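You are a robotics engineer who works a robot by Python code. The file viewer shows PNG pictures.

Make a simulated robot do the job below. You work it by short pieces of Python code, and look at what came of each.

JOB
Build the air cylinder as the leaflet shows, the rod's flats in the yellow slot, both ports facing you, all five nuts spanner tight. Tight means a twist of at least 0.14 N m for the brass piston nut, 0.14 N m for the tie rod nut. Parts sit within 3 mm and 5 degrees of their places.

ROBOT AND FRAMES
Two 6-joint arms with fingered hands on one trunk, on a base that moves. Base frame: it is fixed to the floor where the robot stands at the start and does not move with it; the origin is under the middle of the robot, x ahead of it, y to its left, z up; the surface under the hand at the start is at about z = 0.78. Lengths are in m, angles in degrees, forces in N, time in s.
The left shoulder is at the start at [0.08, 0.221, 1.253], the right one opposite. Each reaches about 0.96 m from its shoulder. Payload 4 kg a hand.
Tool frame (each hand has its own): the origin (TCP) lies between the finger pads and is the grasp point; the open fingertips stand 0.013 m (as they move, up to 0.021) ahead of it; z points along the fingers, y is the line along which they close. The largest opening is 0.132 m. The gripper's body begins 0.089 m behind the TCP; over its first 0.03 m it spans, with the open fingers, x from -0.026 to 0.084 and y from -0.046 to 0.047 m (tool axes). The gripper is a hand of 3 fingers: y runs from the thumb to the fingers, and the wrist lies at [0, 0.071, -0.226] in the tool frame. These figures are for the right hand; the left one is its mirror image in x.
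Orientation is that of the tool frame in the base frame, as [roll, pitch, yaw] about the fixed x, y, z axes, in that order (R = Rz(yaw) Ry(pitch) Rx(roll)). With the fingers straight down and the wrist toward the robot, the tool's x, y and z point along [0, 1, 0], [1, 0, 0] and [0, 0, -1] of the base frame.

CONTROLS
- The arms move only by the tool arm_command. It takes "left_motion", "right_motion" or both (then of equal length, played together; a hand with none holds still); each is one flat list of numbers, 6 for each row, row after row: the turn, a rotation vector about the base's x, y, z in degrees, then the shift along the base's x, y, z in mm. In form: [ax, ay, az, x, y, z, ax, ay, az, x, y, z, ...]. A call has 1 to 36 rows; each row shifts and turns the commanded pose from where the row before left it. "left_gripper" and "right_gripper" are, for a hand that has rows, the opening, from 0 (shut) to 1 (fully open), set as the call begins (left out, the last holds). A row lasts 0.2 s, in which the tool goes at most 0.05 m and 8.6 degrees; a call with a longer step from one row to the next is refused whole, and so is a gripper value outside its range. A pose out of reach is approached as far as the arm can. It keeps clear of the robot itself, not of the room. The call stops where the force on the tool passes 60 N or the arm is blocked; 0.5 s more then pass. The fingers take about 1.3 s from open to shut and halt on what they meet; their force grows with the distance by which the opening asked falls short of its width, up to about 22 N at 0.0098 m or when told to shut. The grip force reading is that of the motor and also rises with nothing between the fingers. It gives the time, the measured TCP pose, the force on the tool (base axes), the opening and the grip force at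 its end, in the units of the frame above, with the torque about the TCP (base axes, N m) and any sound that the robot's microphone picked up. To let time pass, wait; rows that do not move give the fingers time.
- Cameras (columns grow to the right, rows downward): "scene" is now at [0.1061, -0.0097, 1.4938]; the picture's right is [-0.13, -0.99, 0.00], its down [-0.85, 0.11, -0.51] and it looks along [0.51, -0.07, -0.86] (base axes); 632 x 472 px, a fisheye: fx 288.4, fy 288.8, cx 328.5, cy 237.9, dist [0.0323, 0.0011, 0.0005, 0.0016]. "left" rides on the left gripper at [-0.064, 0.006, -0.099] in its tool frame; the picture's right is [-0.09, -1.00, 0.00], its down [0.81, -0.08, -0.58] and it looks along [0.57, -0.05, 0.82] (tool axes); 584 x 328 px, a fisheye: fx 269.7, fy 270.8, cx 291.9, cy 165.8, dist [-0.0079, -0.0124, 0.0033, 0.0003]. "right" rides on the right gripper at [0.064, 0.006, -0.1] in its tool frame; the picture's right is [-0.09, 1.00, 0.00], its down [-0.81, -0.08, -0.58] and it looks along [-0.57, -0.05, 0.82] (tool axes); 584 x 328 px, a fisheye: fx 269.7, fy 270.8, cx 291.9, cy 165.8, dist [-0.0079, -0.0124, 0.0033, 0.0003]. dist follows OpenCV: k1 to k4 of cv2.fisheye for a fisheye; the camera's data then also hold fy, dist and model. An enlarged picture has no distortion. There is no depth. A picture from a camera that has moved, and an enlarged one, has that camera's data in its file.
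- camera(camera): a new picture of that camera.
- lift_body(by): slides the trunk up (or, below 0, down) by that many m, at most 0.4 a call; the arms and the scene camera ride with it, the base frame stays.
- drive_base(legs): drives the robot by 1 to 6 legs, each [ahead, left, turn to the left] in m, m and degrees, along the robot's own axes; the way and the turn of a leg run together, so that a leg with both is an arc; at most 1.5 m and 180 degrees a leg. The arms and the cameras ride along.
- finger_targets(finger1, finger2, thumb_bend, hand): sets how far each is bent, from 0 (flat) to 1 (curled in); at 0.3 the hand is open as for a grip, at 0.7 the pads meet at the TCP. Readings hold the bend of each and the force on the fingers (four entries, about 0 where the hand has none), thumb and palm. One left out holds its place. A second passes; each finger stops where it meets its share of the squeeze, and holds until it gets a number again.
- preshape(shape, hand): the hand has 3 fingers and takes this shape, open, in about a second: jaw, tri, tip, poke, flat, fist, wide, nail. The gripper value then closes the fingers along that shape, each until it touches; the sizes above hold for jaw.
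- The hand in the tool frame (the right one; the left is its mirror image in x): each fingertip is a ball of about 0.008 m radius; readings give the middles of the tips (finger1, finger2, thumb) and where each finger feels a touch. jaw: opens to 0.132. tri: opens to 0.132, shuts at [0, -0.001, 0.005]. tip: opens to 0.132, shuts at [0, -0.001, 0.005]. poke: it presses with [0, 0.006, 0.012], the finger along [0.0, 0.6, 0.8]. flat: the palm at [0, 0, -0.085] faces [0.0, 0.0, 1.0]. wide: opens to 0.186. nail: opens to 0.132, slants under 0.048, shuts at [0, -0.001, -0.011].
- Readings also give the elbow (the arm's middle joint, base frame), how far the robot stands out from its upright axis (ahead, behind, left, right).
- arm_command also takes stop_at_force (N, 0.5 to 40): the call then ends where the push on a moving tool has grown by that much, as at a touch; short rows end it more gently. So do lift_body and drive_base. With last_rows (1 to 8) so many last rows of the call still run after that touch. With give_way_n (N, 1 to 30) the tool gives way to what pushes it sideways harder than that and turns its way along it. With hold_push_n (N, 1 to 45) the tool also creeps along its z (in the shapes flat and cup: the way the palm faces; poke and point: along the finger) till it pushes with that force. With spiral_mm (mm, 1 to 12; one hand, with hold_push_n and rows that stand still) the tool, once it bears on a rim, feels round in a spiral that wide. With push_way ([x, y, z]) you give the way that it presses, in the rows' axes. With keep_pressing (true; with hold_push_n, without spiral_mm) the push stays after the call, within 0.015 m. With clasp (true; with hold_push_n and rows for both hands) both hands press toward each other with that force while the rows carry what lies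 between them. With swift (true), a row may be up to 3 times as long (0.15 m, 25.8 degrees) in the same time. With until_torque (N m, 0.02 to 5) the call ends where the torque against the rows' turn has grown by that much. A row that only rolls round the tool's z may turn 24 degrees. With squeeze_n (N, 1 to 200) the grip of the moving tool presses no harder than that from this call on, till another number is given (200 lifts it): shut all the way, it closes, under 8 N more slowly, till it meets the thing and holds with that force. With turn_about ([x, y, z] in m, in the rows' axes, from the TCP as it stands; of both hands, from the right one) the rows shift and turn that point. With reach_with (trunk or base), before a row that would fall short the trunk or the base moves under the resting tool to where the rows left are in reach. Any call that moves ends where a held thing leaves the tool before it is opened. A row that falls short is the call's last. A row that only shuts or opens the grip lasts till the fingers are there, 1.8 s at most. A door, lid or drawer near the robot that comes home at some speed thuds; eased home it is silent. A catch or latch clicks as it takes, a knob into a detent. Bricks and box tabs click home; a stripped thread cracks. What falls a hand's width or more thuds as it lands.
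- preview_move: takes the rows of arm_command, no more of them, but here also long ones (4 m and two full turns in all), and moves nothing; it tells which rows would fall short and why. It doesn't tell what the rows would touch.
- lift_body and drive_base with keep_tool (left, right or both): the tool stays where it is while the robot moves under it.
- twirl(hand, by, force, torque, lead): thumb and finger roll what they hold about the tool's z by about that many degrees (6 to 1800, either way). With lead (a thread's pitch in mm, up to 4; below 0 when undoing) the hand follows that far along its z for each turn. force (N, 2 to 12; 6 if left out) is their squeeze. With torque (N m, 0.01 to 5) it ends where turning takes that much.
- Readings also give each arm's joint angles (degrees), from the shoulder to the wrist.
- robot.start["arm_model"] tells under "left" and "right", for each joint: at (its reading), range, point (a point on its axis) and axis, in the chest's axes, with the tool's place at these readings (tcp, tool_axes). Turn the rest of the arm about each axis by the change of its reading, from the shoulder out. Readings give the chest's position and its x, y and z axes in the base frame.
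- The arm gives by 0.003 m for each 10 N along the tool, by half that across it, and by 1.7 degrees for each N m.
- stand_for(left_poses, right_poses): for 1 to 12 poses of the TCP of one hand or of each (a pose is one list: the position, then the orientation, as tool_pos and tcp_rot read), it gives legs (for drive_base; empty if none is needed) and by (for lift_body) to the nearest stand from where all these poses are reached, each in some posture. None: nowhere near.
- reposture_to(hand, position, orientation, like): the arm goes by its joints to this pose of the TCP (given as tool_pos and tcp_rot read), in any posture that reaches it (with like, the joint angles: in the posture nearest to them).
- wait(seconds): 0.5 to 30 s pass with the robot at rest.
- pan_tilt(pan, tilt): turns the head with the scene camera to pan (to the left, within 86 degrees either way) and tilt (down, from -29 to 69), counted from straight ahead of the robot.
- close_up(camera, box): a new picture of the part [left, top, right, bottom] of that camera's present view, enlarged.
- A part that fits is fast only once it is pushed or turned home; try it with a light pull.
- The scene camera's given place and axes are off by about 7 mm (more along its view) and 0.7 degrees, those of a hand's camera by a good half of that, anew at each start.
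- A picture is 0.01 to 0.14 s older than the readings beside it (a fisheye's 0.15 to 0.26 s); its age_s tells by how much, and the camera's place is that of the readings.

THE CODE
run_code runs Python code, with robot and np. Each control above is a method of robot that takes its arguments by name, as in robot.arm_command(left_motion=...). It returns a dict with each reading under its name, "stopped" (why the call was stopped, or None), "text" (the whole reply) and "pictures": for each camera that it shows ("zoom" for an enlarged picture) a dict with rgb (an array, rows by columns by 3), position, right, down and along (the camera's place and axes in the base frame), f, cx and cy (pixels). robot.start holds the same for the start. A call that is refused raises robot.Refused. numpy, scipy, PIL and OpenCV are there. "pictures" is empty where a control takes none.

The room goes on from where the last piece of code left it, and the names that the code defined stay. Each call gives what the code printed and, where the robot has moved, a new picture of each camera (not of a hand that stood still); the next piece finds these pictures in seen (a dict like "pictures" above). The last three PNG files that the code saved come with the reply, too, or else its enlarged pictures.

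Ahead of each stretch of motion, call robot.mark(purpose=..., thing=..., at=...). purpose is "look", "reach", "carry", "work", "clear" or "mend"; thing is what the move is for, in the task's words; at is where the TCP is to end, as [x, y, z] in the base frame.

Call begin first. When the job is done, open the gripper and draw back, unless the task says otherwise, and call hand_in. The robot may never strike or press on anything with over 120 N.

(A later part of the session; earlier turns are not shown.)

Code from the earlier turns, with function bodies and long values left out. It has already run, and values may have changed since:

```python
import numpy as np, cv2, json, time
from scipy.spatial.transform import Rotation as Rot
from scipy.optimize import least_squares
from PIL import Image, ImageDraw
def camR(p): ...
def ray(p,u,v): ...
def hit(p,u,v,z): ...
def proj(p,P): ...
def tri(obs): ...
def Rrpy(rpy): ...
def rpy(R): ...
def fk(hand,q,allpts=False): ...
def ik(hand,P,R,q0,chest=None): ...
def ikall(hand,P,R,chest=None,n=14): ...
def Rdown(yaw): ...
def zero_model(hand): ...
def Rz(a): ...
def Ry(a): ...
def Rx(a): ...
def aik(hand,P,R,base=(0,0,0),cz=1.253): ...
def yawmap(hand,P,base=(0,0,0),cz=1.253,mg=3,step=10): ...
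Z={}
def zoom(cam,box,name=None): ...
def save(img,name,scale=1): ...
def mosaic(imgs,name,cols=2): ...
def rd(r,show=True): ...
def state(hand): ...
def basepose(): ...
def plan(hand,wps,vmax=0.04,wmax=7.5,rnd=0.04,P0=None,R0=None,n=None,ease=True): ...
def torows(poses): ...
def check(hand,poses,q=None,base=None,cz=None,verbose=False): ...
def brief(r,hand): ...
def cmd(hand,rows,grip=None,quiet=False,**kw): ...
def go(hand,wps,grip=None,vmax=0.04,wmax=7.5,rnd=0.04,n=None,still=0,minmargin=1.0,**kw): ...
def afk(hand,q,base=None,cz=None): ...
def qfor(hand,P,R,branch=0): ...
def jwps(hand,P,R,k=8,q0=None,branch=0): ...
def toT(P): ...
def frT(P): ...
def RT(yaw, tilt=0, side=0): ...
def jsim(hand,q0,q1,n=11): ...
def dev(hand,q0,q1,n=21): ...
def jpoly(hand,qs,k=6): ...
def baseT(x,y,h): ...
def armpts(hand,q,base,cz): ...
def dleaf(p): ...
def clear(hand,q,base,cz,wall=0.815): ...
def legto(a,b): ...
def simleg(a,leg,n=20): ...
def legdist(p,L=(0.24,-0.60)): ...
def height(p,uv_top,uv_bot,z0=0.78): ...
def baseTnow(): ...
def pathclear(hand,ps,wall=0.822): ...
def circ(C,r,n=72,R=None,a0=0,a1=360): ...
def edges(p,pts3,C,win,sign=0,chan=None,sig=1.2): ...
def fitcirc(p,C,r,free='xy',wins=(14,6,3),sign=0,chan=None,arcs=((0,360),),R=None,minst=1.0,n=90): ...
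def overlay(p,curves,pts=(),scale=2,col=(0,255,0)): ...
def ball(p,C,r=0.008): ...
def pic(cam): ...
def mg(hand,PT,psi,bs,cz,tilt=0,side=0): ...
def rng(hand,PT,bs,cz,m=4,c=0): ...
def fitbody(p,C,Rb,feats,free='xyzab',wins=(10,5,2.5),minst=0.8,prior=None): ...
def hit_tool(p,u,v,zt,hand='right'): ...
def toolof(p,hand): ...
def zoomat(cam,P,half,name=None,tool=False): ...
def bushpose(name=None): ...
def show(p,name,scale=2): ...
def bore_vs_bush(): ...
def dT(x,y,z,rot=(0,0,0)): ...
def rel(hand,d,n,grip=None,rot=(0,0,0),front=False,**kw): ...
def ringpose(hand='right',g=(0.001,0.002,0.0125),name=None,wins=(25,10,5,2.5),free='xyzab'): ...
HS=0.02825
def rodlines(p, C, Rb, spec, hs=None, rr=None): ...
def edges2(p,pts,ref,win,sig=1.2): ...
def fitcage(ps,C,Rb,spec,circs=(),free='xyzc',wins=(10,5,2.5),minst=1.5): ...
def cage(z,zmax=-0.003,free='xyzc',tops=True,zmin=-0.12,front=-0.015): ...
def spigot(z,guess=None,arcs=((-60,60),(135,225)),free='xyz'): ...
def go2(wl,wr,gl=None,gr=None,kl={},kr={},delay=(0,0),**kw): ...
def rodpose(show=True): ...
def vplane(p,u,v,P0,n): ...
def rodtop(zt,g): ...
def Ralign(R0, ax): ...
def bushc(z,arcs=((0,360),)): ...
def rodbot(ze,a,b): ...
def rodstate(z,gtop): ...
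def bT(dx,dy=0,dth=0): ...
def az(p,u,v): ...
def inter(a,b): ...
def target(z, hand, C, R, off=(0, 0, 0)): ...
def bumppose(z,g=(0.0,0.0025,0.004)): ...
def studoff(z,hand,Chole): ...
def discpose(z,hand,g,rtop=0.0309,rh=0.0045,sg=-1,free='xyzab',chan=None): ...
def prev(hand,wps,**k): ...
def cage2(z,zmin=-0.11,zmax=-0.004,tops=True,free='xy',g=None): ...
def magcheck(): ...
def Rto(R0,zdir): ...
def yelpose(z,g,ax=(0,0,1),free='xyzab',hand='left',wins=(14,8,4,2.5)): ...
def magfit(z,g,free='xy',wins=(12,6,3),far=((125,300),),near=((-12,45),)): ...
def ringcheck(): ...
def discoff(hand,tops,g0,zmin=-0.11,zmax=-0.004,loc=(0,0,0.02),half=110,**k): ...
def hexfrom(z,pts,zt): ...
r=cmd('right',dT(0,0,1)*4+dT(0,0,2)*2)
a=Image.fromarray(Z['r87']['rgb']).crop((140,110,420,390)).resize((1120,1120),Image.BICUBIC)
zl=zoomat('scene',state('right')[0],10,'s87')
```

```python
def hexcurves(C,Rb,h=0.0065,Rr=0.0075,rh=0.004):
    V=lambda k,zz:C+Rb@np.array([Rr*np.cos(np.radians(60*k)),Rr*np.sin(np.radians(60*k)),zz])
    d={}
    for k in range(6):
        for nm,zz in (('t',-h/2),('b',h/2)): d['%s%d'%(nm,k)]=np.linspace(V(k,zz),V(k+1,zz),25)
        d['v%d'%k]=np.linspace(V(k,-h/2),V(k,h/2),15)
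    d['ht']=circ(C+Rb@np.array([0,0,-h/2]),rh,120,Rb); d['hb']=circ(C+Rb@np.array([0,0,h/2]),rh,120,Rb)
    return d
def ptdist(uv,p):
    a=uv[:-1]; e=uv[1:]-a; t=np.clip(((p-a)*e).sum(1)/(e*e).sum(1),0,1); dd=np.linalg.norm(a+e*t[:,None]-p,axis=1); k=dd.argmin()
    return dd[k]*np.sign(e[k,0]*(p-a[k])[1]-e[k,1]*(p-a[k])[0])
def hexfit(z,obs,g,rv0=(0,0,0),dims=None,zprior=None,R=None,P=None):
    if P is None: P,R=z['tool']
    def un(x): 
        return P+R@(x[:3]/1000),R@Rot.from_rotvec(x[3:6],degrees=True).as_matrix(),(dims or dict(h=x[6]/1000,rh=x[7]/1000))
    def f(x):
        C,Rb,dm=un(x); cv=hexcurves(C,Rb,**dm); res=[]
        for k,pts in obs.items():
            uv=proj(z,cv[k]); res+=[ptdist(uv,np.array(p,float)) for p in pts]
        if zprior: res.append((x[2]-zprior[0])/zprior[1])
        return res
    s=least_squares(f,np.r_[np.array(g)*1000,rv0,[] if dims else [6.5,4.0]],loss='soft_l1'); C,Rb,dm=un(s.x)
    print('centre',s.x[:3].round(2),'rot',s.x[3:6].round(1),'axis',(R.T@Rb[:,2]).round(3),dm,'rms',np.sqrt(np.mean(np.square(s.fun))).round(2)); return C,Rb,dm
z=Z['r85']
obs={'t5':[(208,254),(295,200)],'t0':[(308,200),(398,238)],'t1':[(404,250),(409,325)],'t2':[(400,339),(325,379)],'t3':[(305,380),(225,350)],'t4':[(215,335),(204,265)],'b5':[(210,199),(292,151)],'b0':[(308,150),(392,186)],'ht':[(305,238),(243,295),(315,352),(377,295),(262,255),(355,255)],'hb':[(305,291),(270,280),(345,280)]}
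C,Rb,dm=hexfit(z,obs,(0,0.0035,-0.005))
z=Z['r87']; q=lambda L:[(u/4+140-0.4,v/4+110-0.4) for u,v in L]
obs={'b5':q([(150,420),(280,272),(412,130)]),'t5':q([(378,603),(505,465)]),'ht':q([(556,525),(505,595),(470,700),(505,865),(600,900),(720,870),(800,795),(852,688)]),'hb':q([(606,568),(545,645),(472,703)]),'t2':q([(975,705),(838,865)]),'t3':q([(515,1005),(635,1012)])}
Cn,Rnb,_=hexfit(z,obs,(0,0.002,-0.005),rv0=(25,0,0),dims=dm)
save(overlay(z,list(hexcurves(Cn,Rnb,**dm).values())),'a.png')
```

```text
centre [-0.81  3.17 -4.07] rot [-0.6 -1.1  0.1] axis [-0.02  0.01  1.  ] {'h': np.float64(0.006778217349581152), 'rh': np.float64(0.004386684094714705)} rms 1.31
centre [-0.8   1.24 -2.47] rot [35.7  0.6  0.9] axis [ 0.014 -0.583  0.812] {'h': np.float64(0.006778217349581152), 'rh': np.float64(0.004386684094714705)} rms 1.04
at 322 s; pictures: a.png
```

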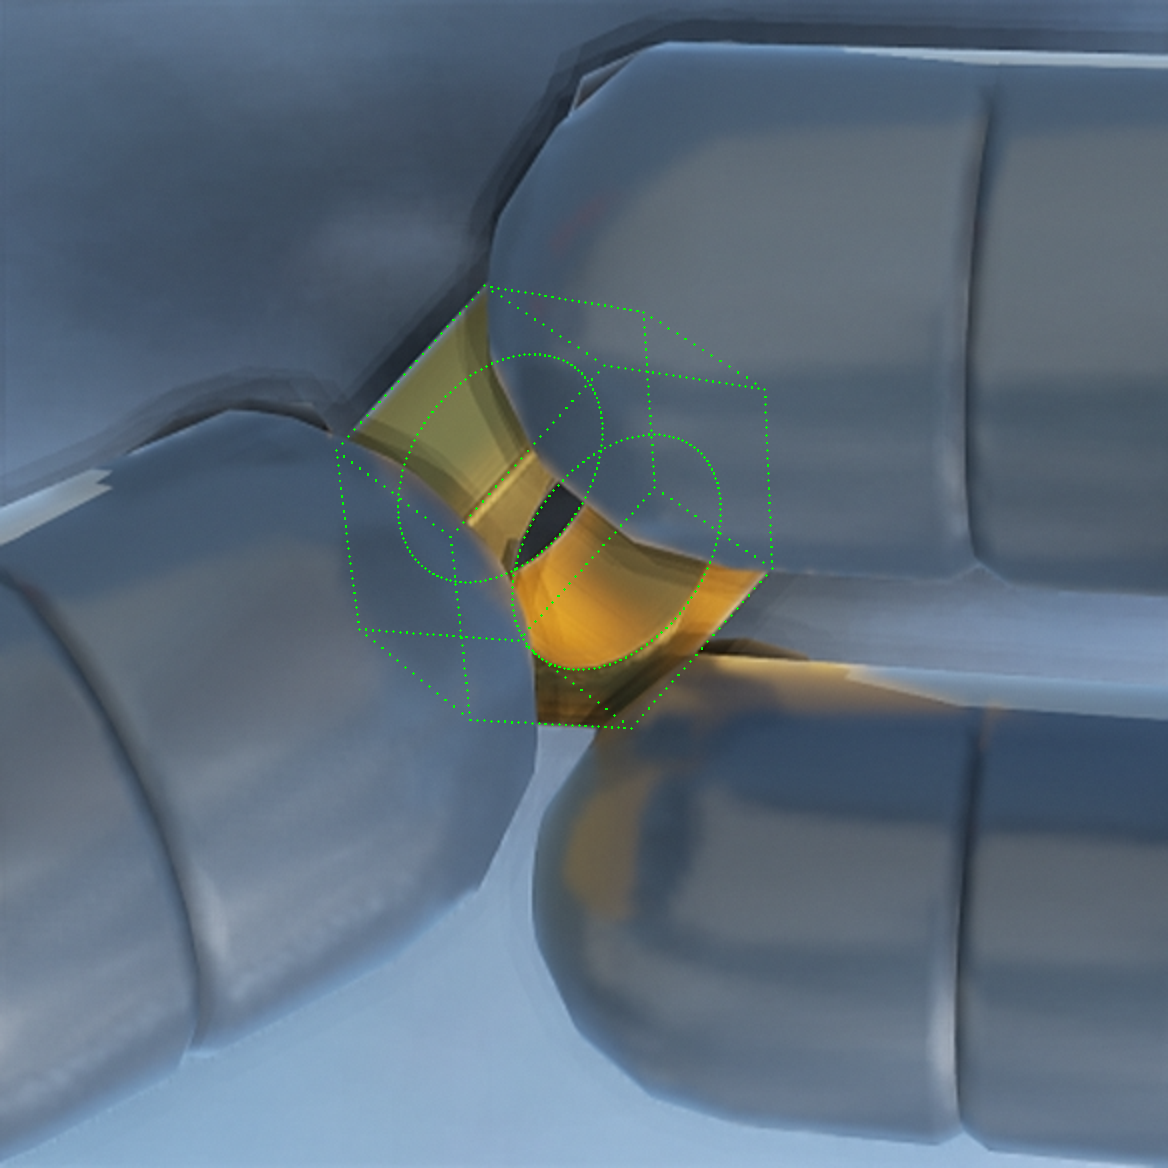

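```python
P,R=z['tool']; nut_t=R.T@(Cn-P); nax=R.T@Rnb[:,2]; NUTD=dm; print(nut_t,nax)
Rl=Ralign(RT(0),nax); print(rpy(Rl))
def PforNut(NT,R_): return frT(NT)-R_@nut_t
b,cz=basepose()
for zz in (0.94,1.0,1.06):
    o=[x for x in aik('right',PforNut([0.3535,-0.072,zz],Rl),Rl,b,cz) if x[0][5]<0]; print(zz,[(q.round(),round(m)) for q,m in o])
wr=[(frT([0.315,-0.59,0.86]),RT(-56)),(frT([0.42,-0.52,0.96]),RT(-48)),(frT([0.45,-0.29,1.05]),RT(-28,0,-14)),(PforNut([0.3535,-0.072,1.055],Rl),Rl)]
print(prev('right',wr,vmax=0.03,wmax=6)); print(prev('right',wr+[(PforNut([0.3535,-0.072,0.94],Rl),Rl)],vmax=0.04,wmax=8))
print([np.round(toT(p),3).tolist() for p,_ in plan('right',wr,vmax=0.03,wmax=6)][-8:])
```

```text
[-0.0008  0.0012 -0.0025] [ 0.0144 -0.5834  0.8121]
[144.3053   0.8246  -7.7655]
0.94 [(array([-55.,  -2.,   0., 101.,   3., -96., 146.]), 19)]
1.0 [(array([ -55.,   -1.,    0.,  110.,    3., -106.,  147.]), 9)]
1.06 [(array([ -55.,    2.,    0.,  117.,    3., -116.,  147.]), -1)]
((np.float64(0.0), np.float64(8.0), array([ -55.,    1.,    0.,  117.,    3., -115.,  147.])), 25, 'every row is in reach')
((np.float64(2.6), np.float64(10.4), array([-55.,  -2.,   0., 101.,   3., -96., 146.])), 22, 'every row is in reach')
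[[0.432, -0.249, 1.05], [0.42, -0.222, 1.051], [0.408, -0.194, 1.051], [0.396, -0.167, 1.051], [0.384, -0.14, 1.052], [0.372, -0.113, 1.052], [0.36, -0.086, 1.052], [0.354, -0.072, 1.052]]
at 322 s; pictures: scene
```

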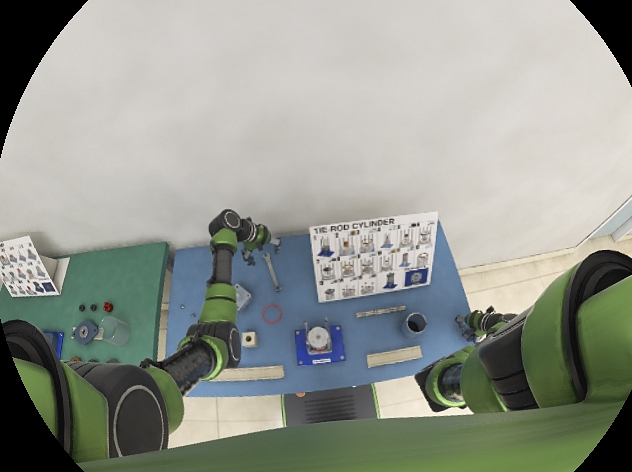

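```python
R22=RT(0,0,-22)
wr=[(frT([0.315,-0.59,0.86]),RT(-56)),(frT([0.42,-0.52,0.96]),RT(-48)),(frT([0.45,-0.29,1.045]),RT(-28,0,-8)),(PforNut([0.3535,-0.072,1.048],R22),R22)]
print(prev('right',wr,vmax=0.03,wmax=6))
r=go('right',wr,vmax=0.03,wmax=6); print(r['right_fingertips'])
z=zoomat('right',[0,0.002,-0.008],45,'r88',tool=True)
zw=zoomat('right',frT([0.353,-0.072,0.98]),90,'r89')
```

```text
((np.float64(10.0), np.float64(7.5), array([ -50.,   -5.,    0.,  125.,   12., -105.,  145.])), 25, 'every row is in reach')
t 327.6 stopped: None | right pos [0.3428, -0.1178, 1.0459] rot [158.2, -0.2, -7.6] F [-1.7, 0.1, 0.0] M [0.02, 0.0, -0.01] open 0.0007 grip 4.8 ff [3.4, 3.2, 0.0, 0.1, 4.0, 0.0] q [-50.2, -5.9, 0.0, 125.5, 11.7, -105.0, 144.9]
   > right_touch: [[0.007, 0.0029, -0.0031], [-0.0078, 0.002, -0.0038], [-0.0002, -0.002, -0.0092]]
   > right joints allow a turn about the tool's z of: [30.0, -20.0]
   > stops so far: 1
[[0.0114, 0.0094, -0.0115], [-0.0116, 0.0085, -0.011], [-0.0003, -0.0071, -0.0138]]
at 328 s; pictures: scene, right, 662_zoom.png, 663_zoom.png
```

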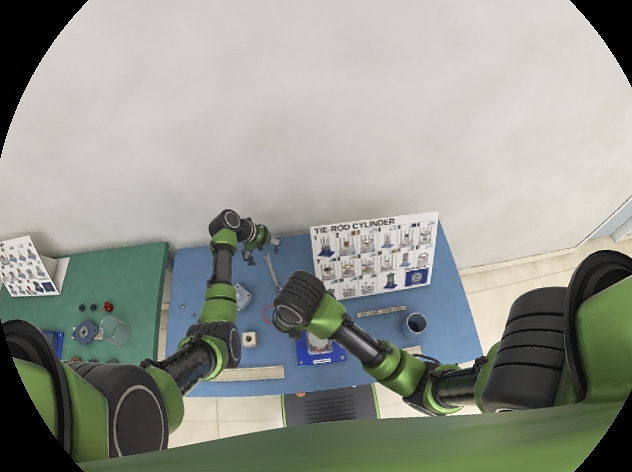

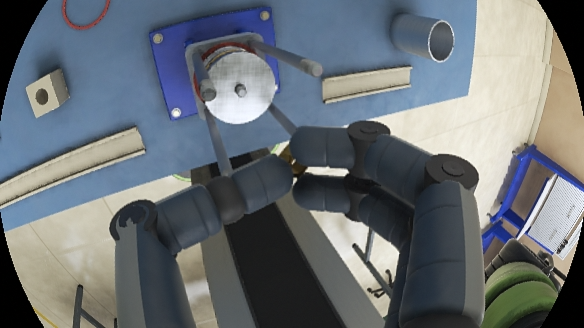

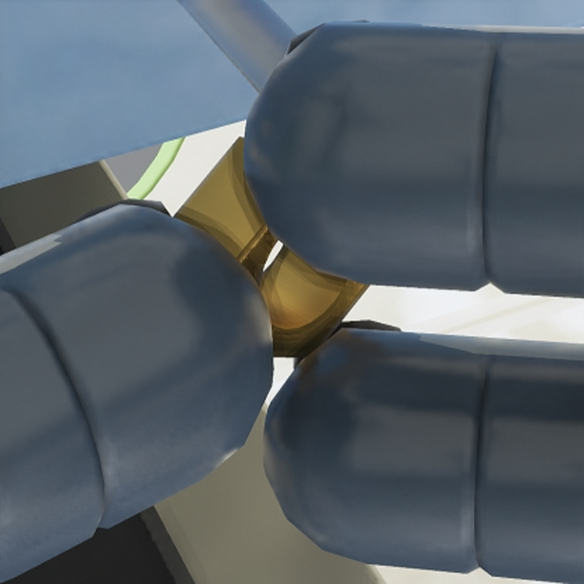

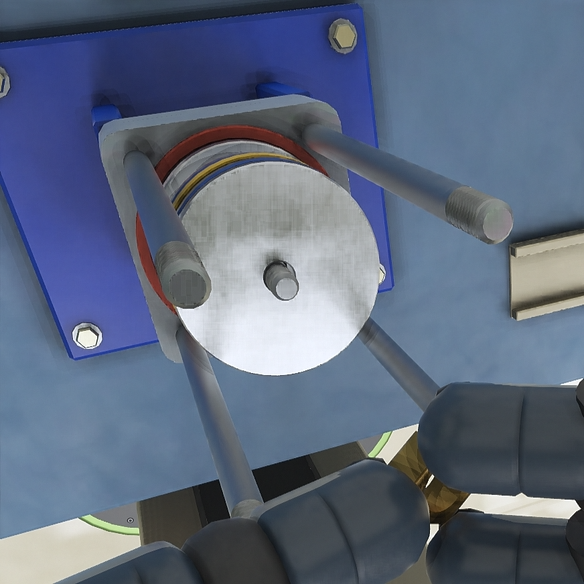

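```python
a=Image.fromarray(Z['r88']['rgb']).crop((140,110,420,390)).resize((1120,1120),Image.BICUBIC); a.save('a.png')
def pistfit(z,g,arcs,free='xyz'):
    Cp,rp,i=fitcirc(z,g,0.0309,'xy',wins=(12,6),arcs=arcs,n=160); Cp,rp,i=fitcirc(z,Cp,0.0309,free,wins=(4,2.5),arcs=arcs,n=160); print('piston',toT(Cp),i); return Cp
Cp=pistfit(zw,hit(zw,278,274,0.9295),((-110,20),(150,250)))
Ct,rt,i=fitcirc(zw,hit(zw,287,289,Cp[2]+0.0115),0.0031,'xy',wins=(4,2.5)); print('stud',toT(Ct),i)
g=(hit(zw,189,288,Cp[2]+0.088)+hit(zw,495,221,Cp[2]+0.088))/2-frT([HS,0,0]); print(toT(g), toT(zw['tool'][0]), toT(state('right')[0]))
save(overlay(zw,[circ(Cp,0.0309),circ(Ct,0.0031)]),'b.png')
```

```text
piston [ 0.3514 -0.0731  0.9279] {'rms': 0.18, 'n': 97, 'inl': 93}
stud [ 0.3509 -0.0727  0.9394] {'rms': 0.28, 'n': 82, 'inl': 68}
[ 0.3518 -0.0728  1.0159] [ 0.3522 -0.0719  1.0461] [ 0.3552 -0.072   1.0459]
at 328 s; pictures: a.png, b.png
```

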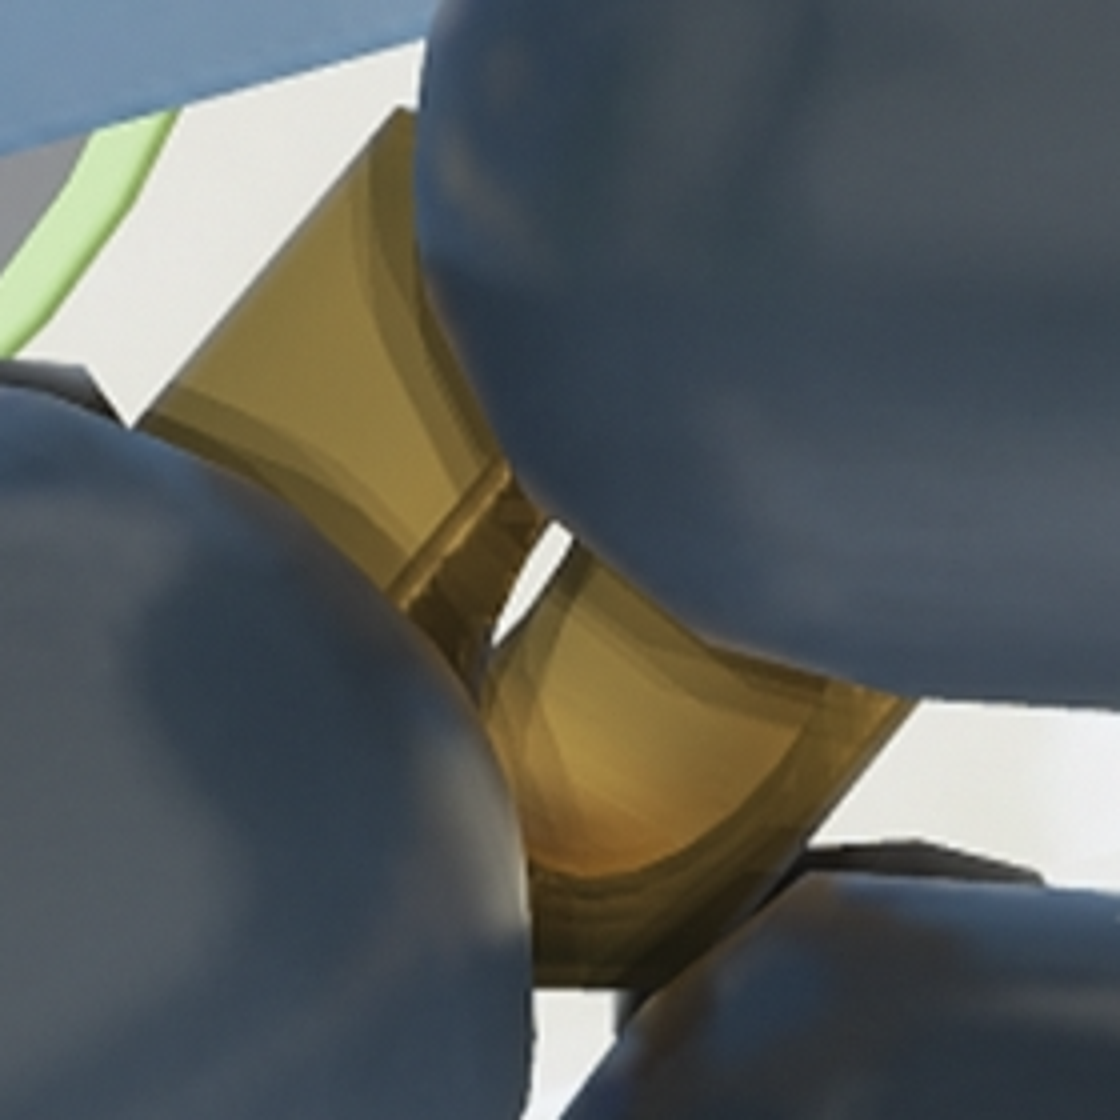

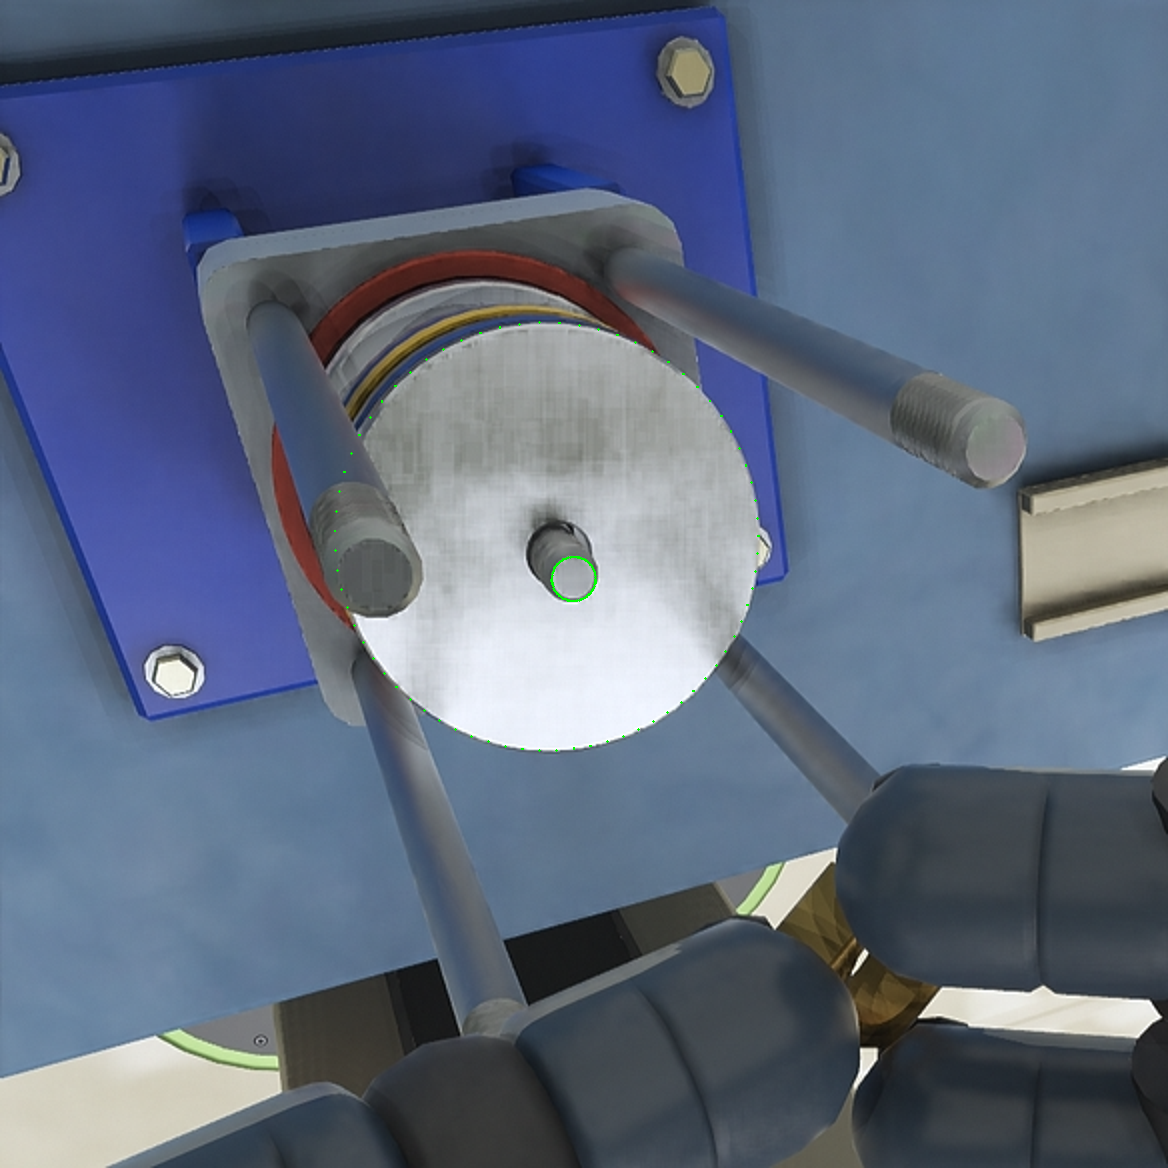

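```python
z=Z['r88']
obs={'b5':q([(135,425),(265,268),(398,108)]),'t5':q([(398,597),(503,465)]),'ht':q([(553,520),(515,575),(492,640),(528,860),(600,880),(700,850),(770,775),(812,700)]),'hb':q([(574,538),(535,600),(497,645)]),'t2':q([(921,700),(808,845)]),'t3':q([(535,987),(635,990)])}
Cn,Rnb,_=hexfit(z,obs,(-0.0008,0.001,-0.0025),rv0=(38,0,0),dims=NUTD,zprior=(-2.6,0.7))
save(overlay(z,list(hexcurves(Cn,Rnb,**NUTD).values())),'a.png')
P,R=z['tool']; nut_t=R.T@(Cn-P); nax=R.T@Rnb[:,2]; Rl=Ralign(RT(0),nax); print(rpy(Rl),toT(Cn))
for zz in (0.94,0.97,1.0):
    o=[x for x in aik('right',PforNut([0.3535,-0.072,zz],Rl),Rl,b,cz) if x[0][5]<0]; print(zz,[(qq.round(),round(m)) for qq,m in o])
```

```text
centre [-0.86  0.98 -1.77] rot [40.1  1.6  2. ] axis [ 0.037 -0.643  0.765] {'h': np.float64(0.006778217349581152), 'rh': np.float64(0.004386684094714705)} rms 1.37
[139.9417   2.121   -8.2733] [ 0.3513 -0.0722  1.0481]
0.94 [(array([-56.,   0.,   0.,  98.,   2., -99., 147.]), 16)]
0.97 [(array([ -56.,    0.,    0.,  102.,    2., -104.,  147.]), 11)]
1.0 [(array([ -56.,    1.,    0.,  106.,    2., -109.,  147.]), 6)]
at 328 s; pictures: a.png
```

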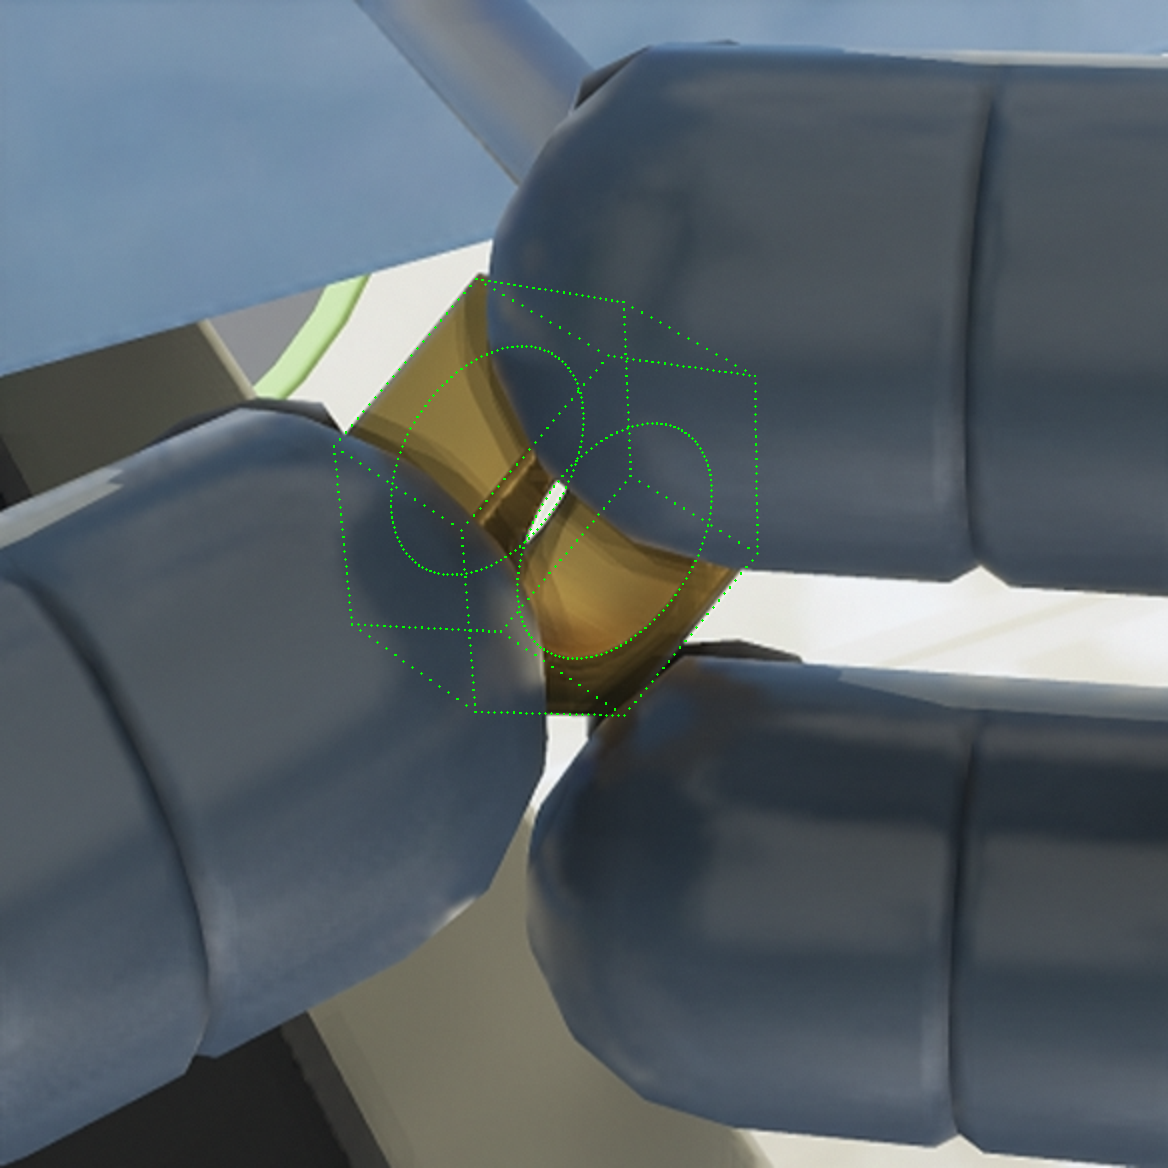

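```python
Rl=RT(0,0,-39)
Pg=target(zw,'right',np.array([Ct[0],Ct[1],0.956]),Rl,nut_t)+frT([0.0005,0,0]); print(toT(Pg))
r=go('right',[(Pg,Rl)],vmax=0.02,wmax=4)
z=zoomat('right',[0,0.002,-0.008],45,'r90',tool=True)
zw=zoomat('right',frT([0.353,-0.072,0.935]),85,'r91')
a=Image.fromarray(Z['r90']['rgb']).crop((140,110,420,390)).resize((1120,1120),Image.BICUBIC); a.save('a.png'); save(zw,'b.png',2)
```

```text
[ 0.3553 -0.0732  0.9538]
t 329.5 stopped: None | right pos [0.3429, -0.1203, 0.9524] rot [141.1, 0.0, -7.6] F [0.3, 0.5, 0.0] M [0.0, -0.02, 0.0] open 0.0007 grip 4.6 ff [3.6, 3.5, 0.0, 0.1, 3.9, 0.1] q [-56.8, -1.6, 0.0, 102.5, 0.5, -99.9, 147.2]
   > right_touch: [[0.0072, 0.0021, -0.0034], [-0.007, 0.0019, -0.0042], [0.0, -0.0022, -0.0087]]
   > right joints allow a turn about the tool's z of: [20.0, -30.0]
   > stops so far: 1
at 329 s; pictures: scene, right, a.png, b.png
```

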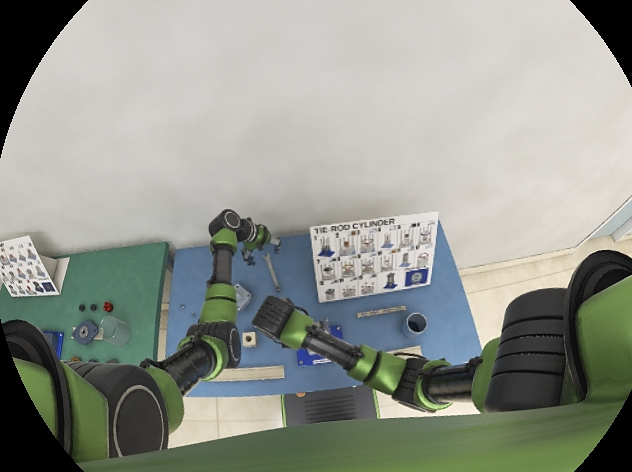

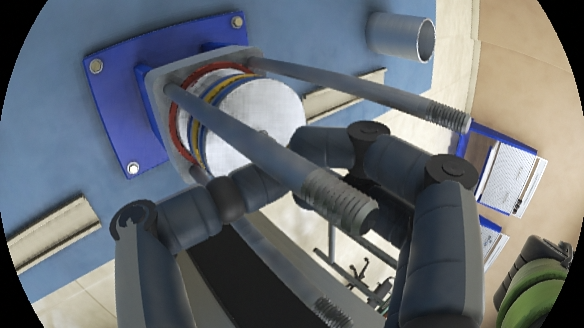

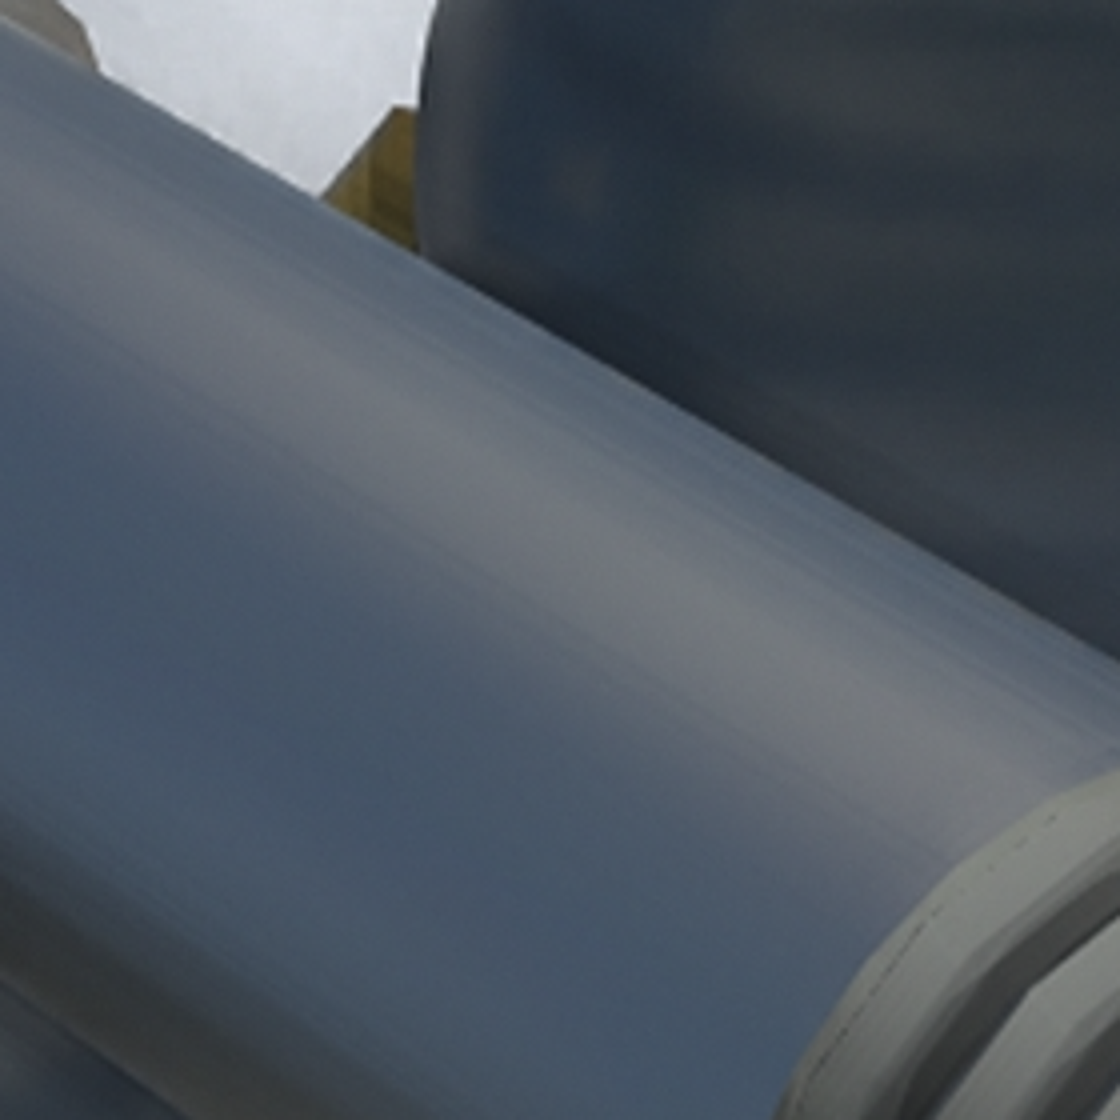

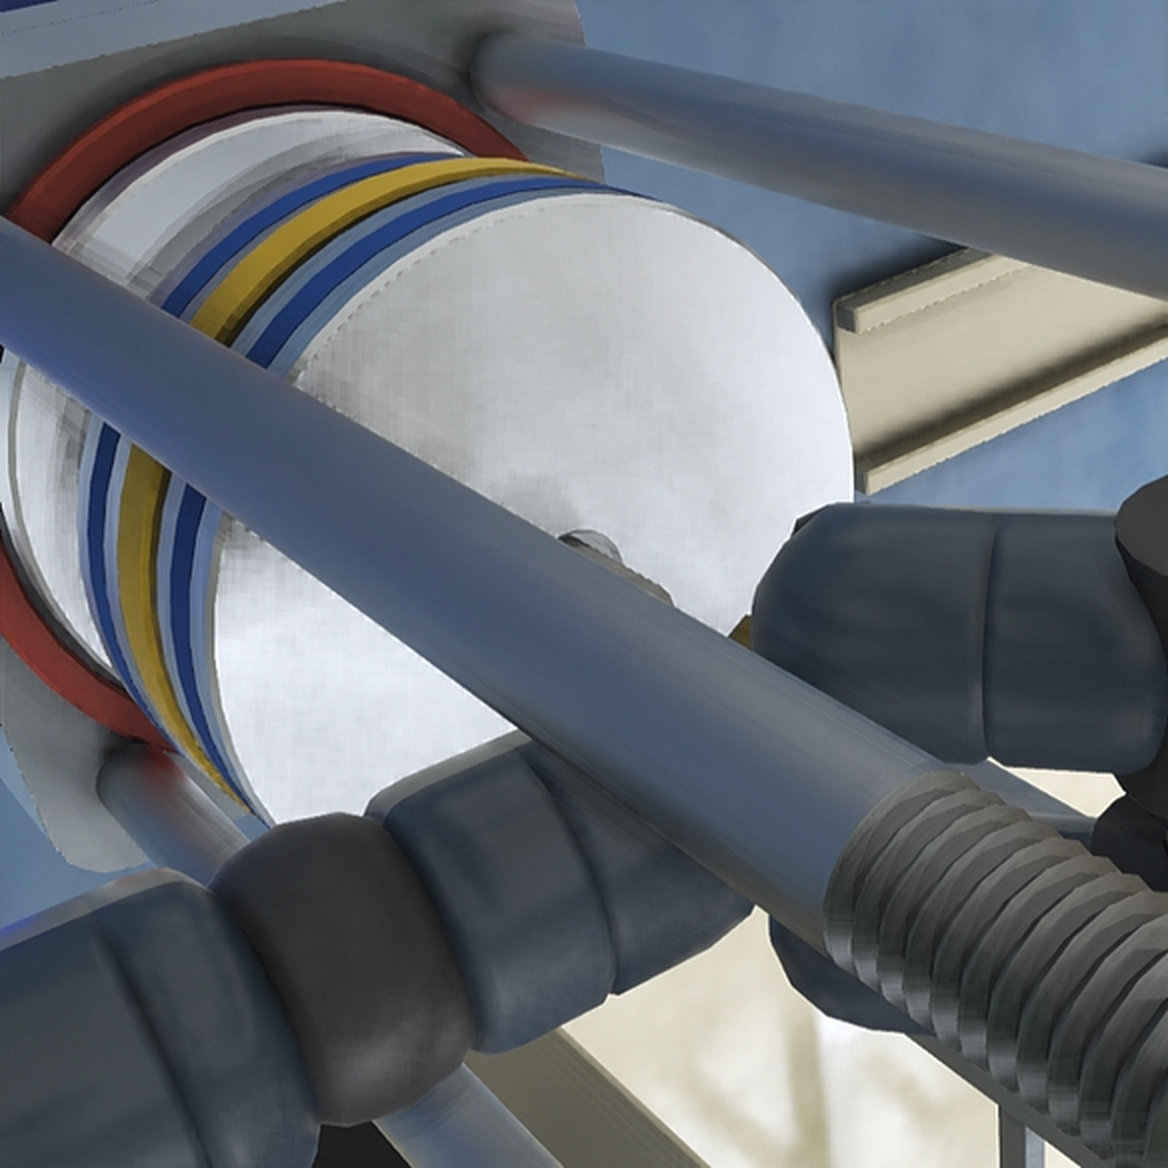

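```python
def nutoff(zw,arcs=((-115,22),(55,100))):
    P,R=zw['tool']; Nc=P+R@nut_t; Nb=Nc+R@nax*0.0034
    Cp=pistfit(zw,frT([0.352,-0.0725,0.9285]),arcs); St=Cp+frT([-0.0004,0.0003,0.0115])
    d=toT(St-Nb)*1000; print('stud - nut bottom',d.round(2),'axis',toT(R@nax).round(3)); save(overlay(zw,[circ(Cp,0.0309),circ(St,0.0031)]+[v for k,v in hexcurves(Nc,R@(Z['r88']['tool'][1].T@Rnb),**NUTD).items() if k[0] in 'b' or k=='hb']),'a.png'); return d
d=nutoff(zw)
zs_=zoomat('scene',frT([0.353,-0.072,0.95]),14,'s92'); save(zs_,'b.png')
```

```text
piston [ 0.3526 -0.072   0.9286] {'rms': 0.51, 'n': 69, 'inl': 46}
stud - nut bottom [  0.19   0.22 -12.53] axis [ 0.035  0.017 -0.999]
at 329 s; pictures: a.png, b.png
```

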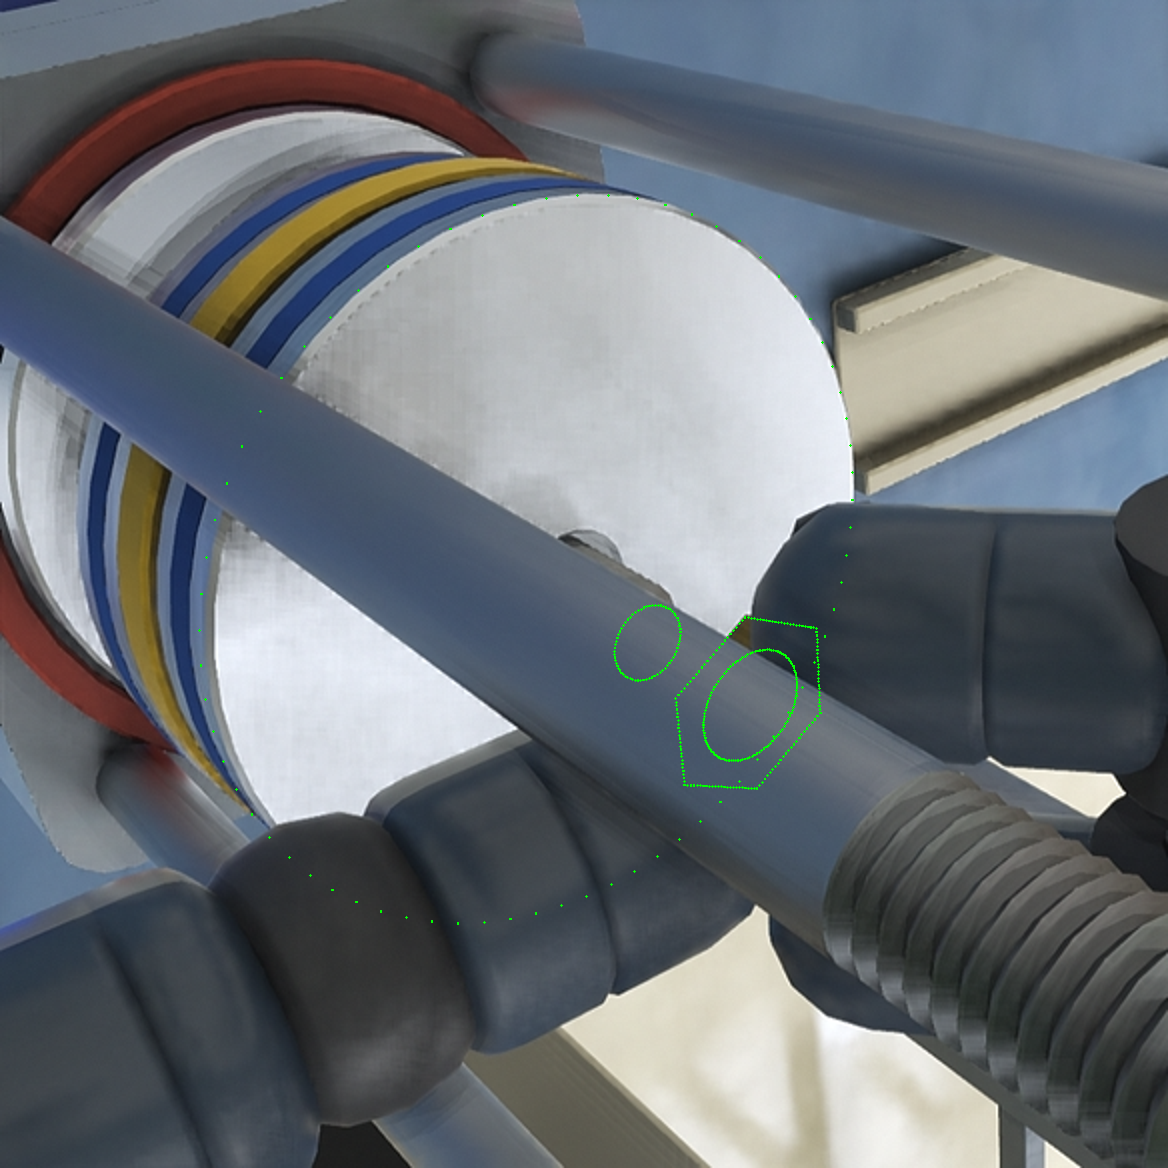

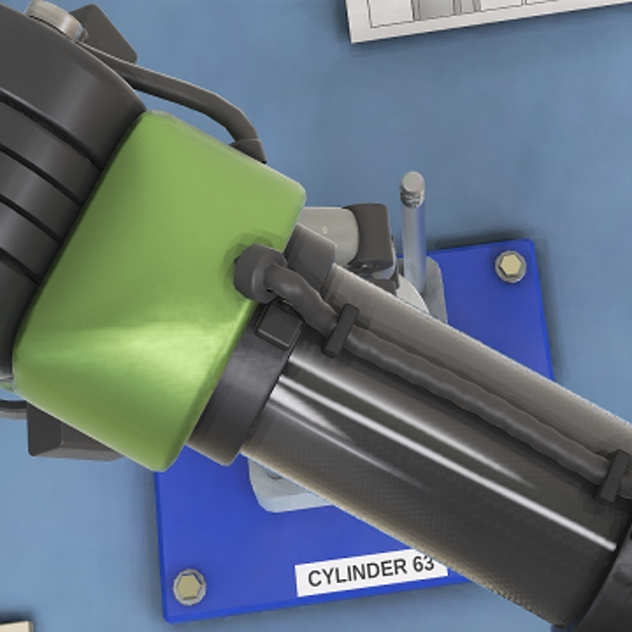

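```python
def pistfit(z,g,arcs,free='xyz'):
    ch=(1,0.3,0)
    Cp,rp,i=fitcirc(z,g,0.0309,'xy',wins=(10,5),arcs=arcs,n=160,sign=-1,chan=ch); Cp,rp,i=fitcirc(z,Cp,0.0309,free,wins=(4,2.5),arcs=arcs,n=160,sign=-1,chan=ch); print('piston',toT(Cp),i); return Cp
pts=np.array([(300,368),(380,276),(470,220),(600,193),(700,218),(790,285),(840,380),(853,480),(220,535),(211,650),(235,770)])/2
def circpts(z,pts,r,g):
    def f(x):
        uv=proj(z,circ(np.array(g)+x/1000,r,361,None,0,359.9)); return [ptdist(uv,p) for p in pts]
    s=least_squares(f,np.zeros(3)); print(np.round(s.fun,1)); return np.array(g)+s.x/1000
Cp=circpts(zw,pts,0.0309,frT([0.352,-0.0725,0.9285])); print(toT(Cp))
Cp=pistfit(zw,Cp,((-115,22),(55,100)))
P,R=zw['tool']; Nb=P+R@nut_t+R@nax*0.0034; print(toT(Cp+frT([-0.0004,0.0003,0.0115])-Nb)*1000)
save(overlay(zw,[circ(Cp,0.0309),circ(Cp,0.0047),circ(Cp+frT([-0.0004,0.0003,0.0115]),0.0031),circ(Cp+frT([-0.0004,0.0003,0.0095]),0.004)]),'a.png')
```

```text
[-1.9  0.7  1.1  0.9 -0.9  0.1  0.2 -0.7 -0.2 -0.9  1.4]
[ 0.3522 -0.0729  0.9278]
piston [ 0.3524 -0.0726  0.9276] {'rms': 0.21, 'n': 65, 'inl': 56}
[ -0.0814  -0.4593 -13.4659]
at 329 s; pictures: a.png
```

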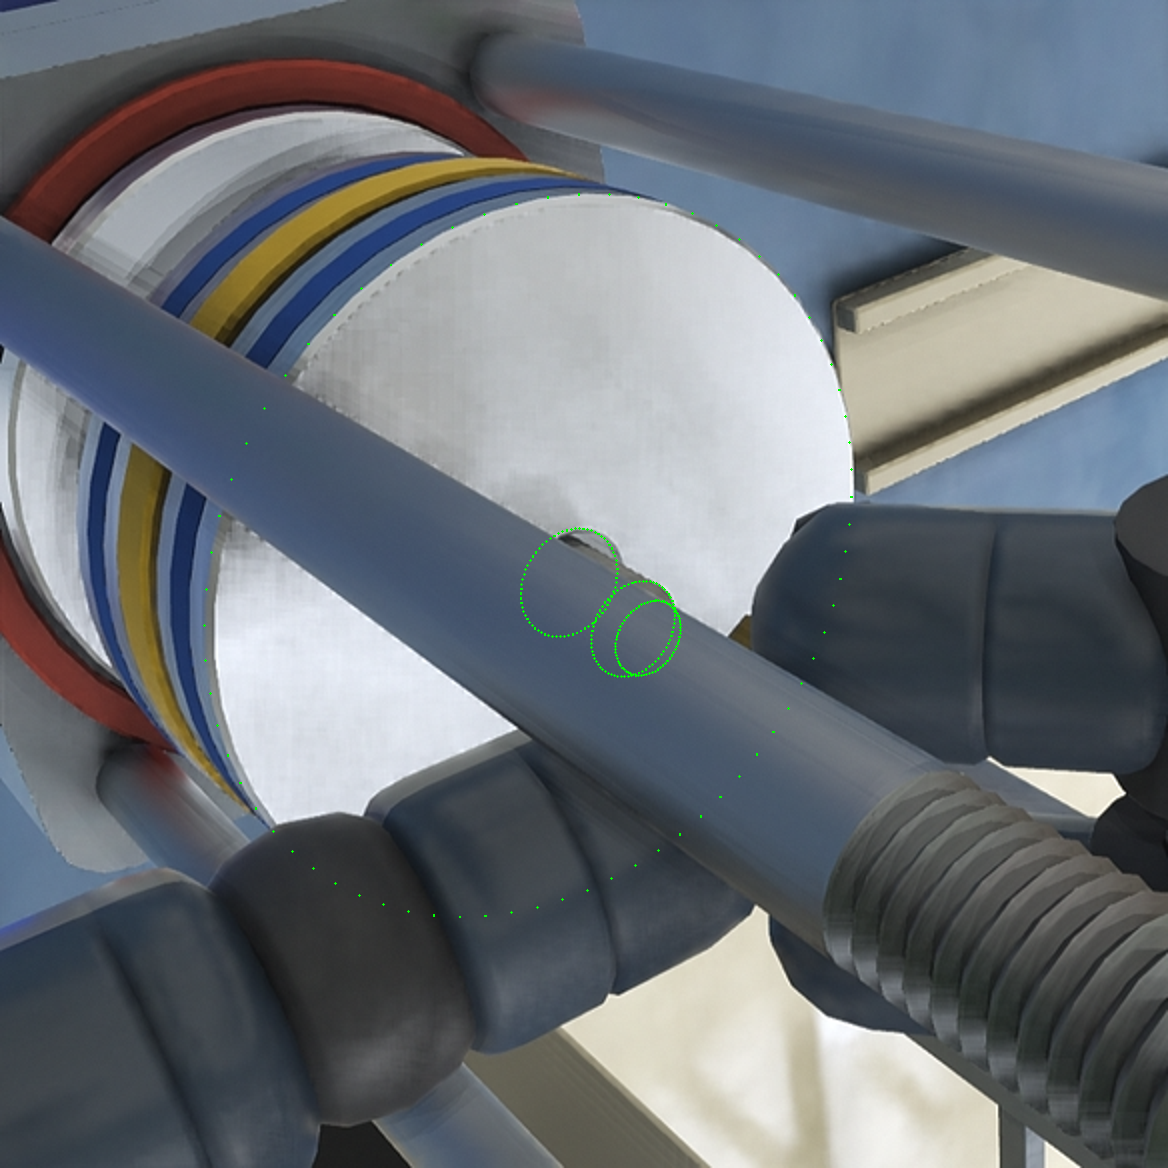

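```python
r=cmd('right',dT(0,-0.3,-5)+dT(0,0,-4)+dT(0,0,-1.5))
zw=zoomat('right',frT([0.353,-0.072,0.933]),90,'r93')
def nutoff(zw,arcs=((-115,22),(55,100))):
    Cp=pistfit(zw,frT([0.3524,-0.0726,0.928]),arcs); P,R=zw['tool']; Nc=P+R@nut_t; Nb=Nc+R@nax*0.0034; St=Cp+frT([-0.0004,0.0003,0.0115])
    d=toT(St-Nb)*1000; print('stud - nut bottom',d.round(2)); save(overlay(zw,[circ(Cp,0.0309),circ(St,0.0031)]+[v for k,v in hexcurves(Nc,R@(Z['r88']['tool'][1].T@Rnb),**NUTD).items() if k[0] in 'b' or k=='hb']),'a.png'); return d
d=nutoff(zw)
```

```text
t 330.9 stopped: None | right pos [0.3423, -0.1186, 0.9432] rot [141.2, -0.1, -7.6] F [-0.5, 0.5, 0.5] M [-0.01, 0.01, 0.01] open 0.0007 grip 4.8 ff [3.6, 3.5, 0.1, 0.0, 3.9, 0.1] q [-56.8, -1.7, 0.0, 100.9, 0.5, -98.1, 147.2]
   > right_touch: [[0.0064, 0.0032, -0.0026], [-0.0072, 0.0014, -0.0039], [-0.0002, -0.0015, -0.0096]]
   > right joints allow a turn about the tool's z of: [20.0, -30.0]
   > stops so far: 1
piston [ 0.3531 -0.0718  0.9285] {'rms': 0.62, 'n': 62, 'inl': 40}
stud - nut bottom [ 0.43  0.41 -1.81]
at 331 s; pictures: scene, right, a.png
```

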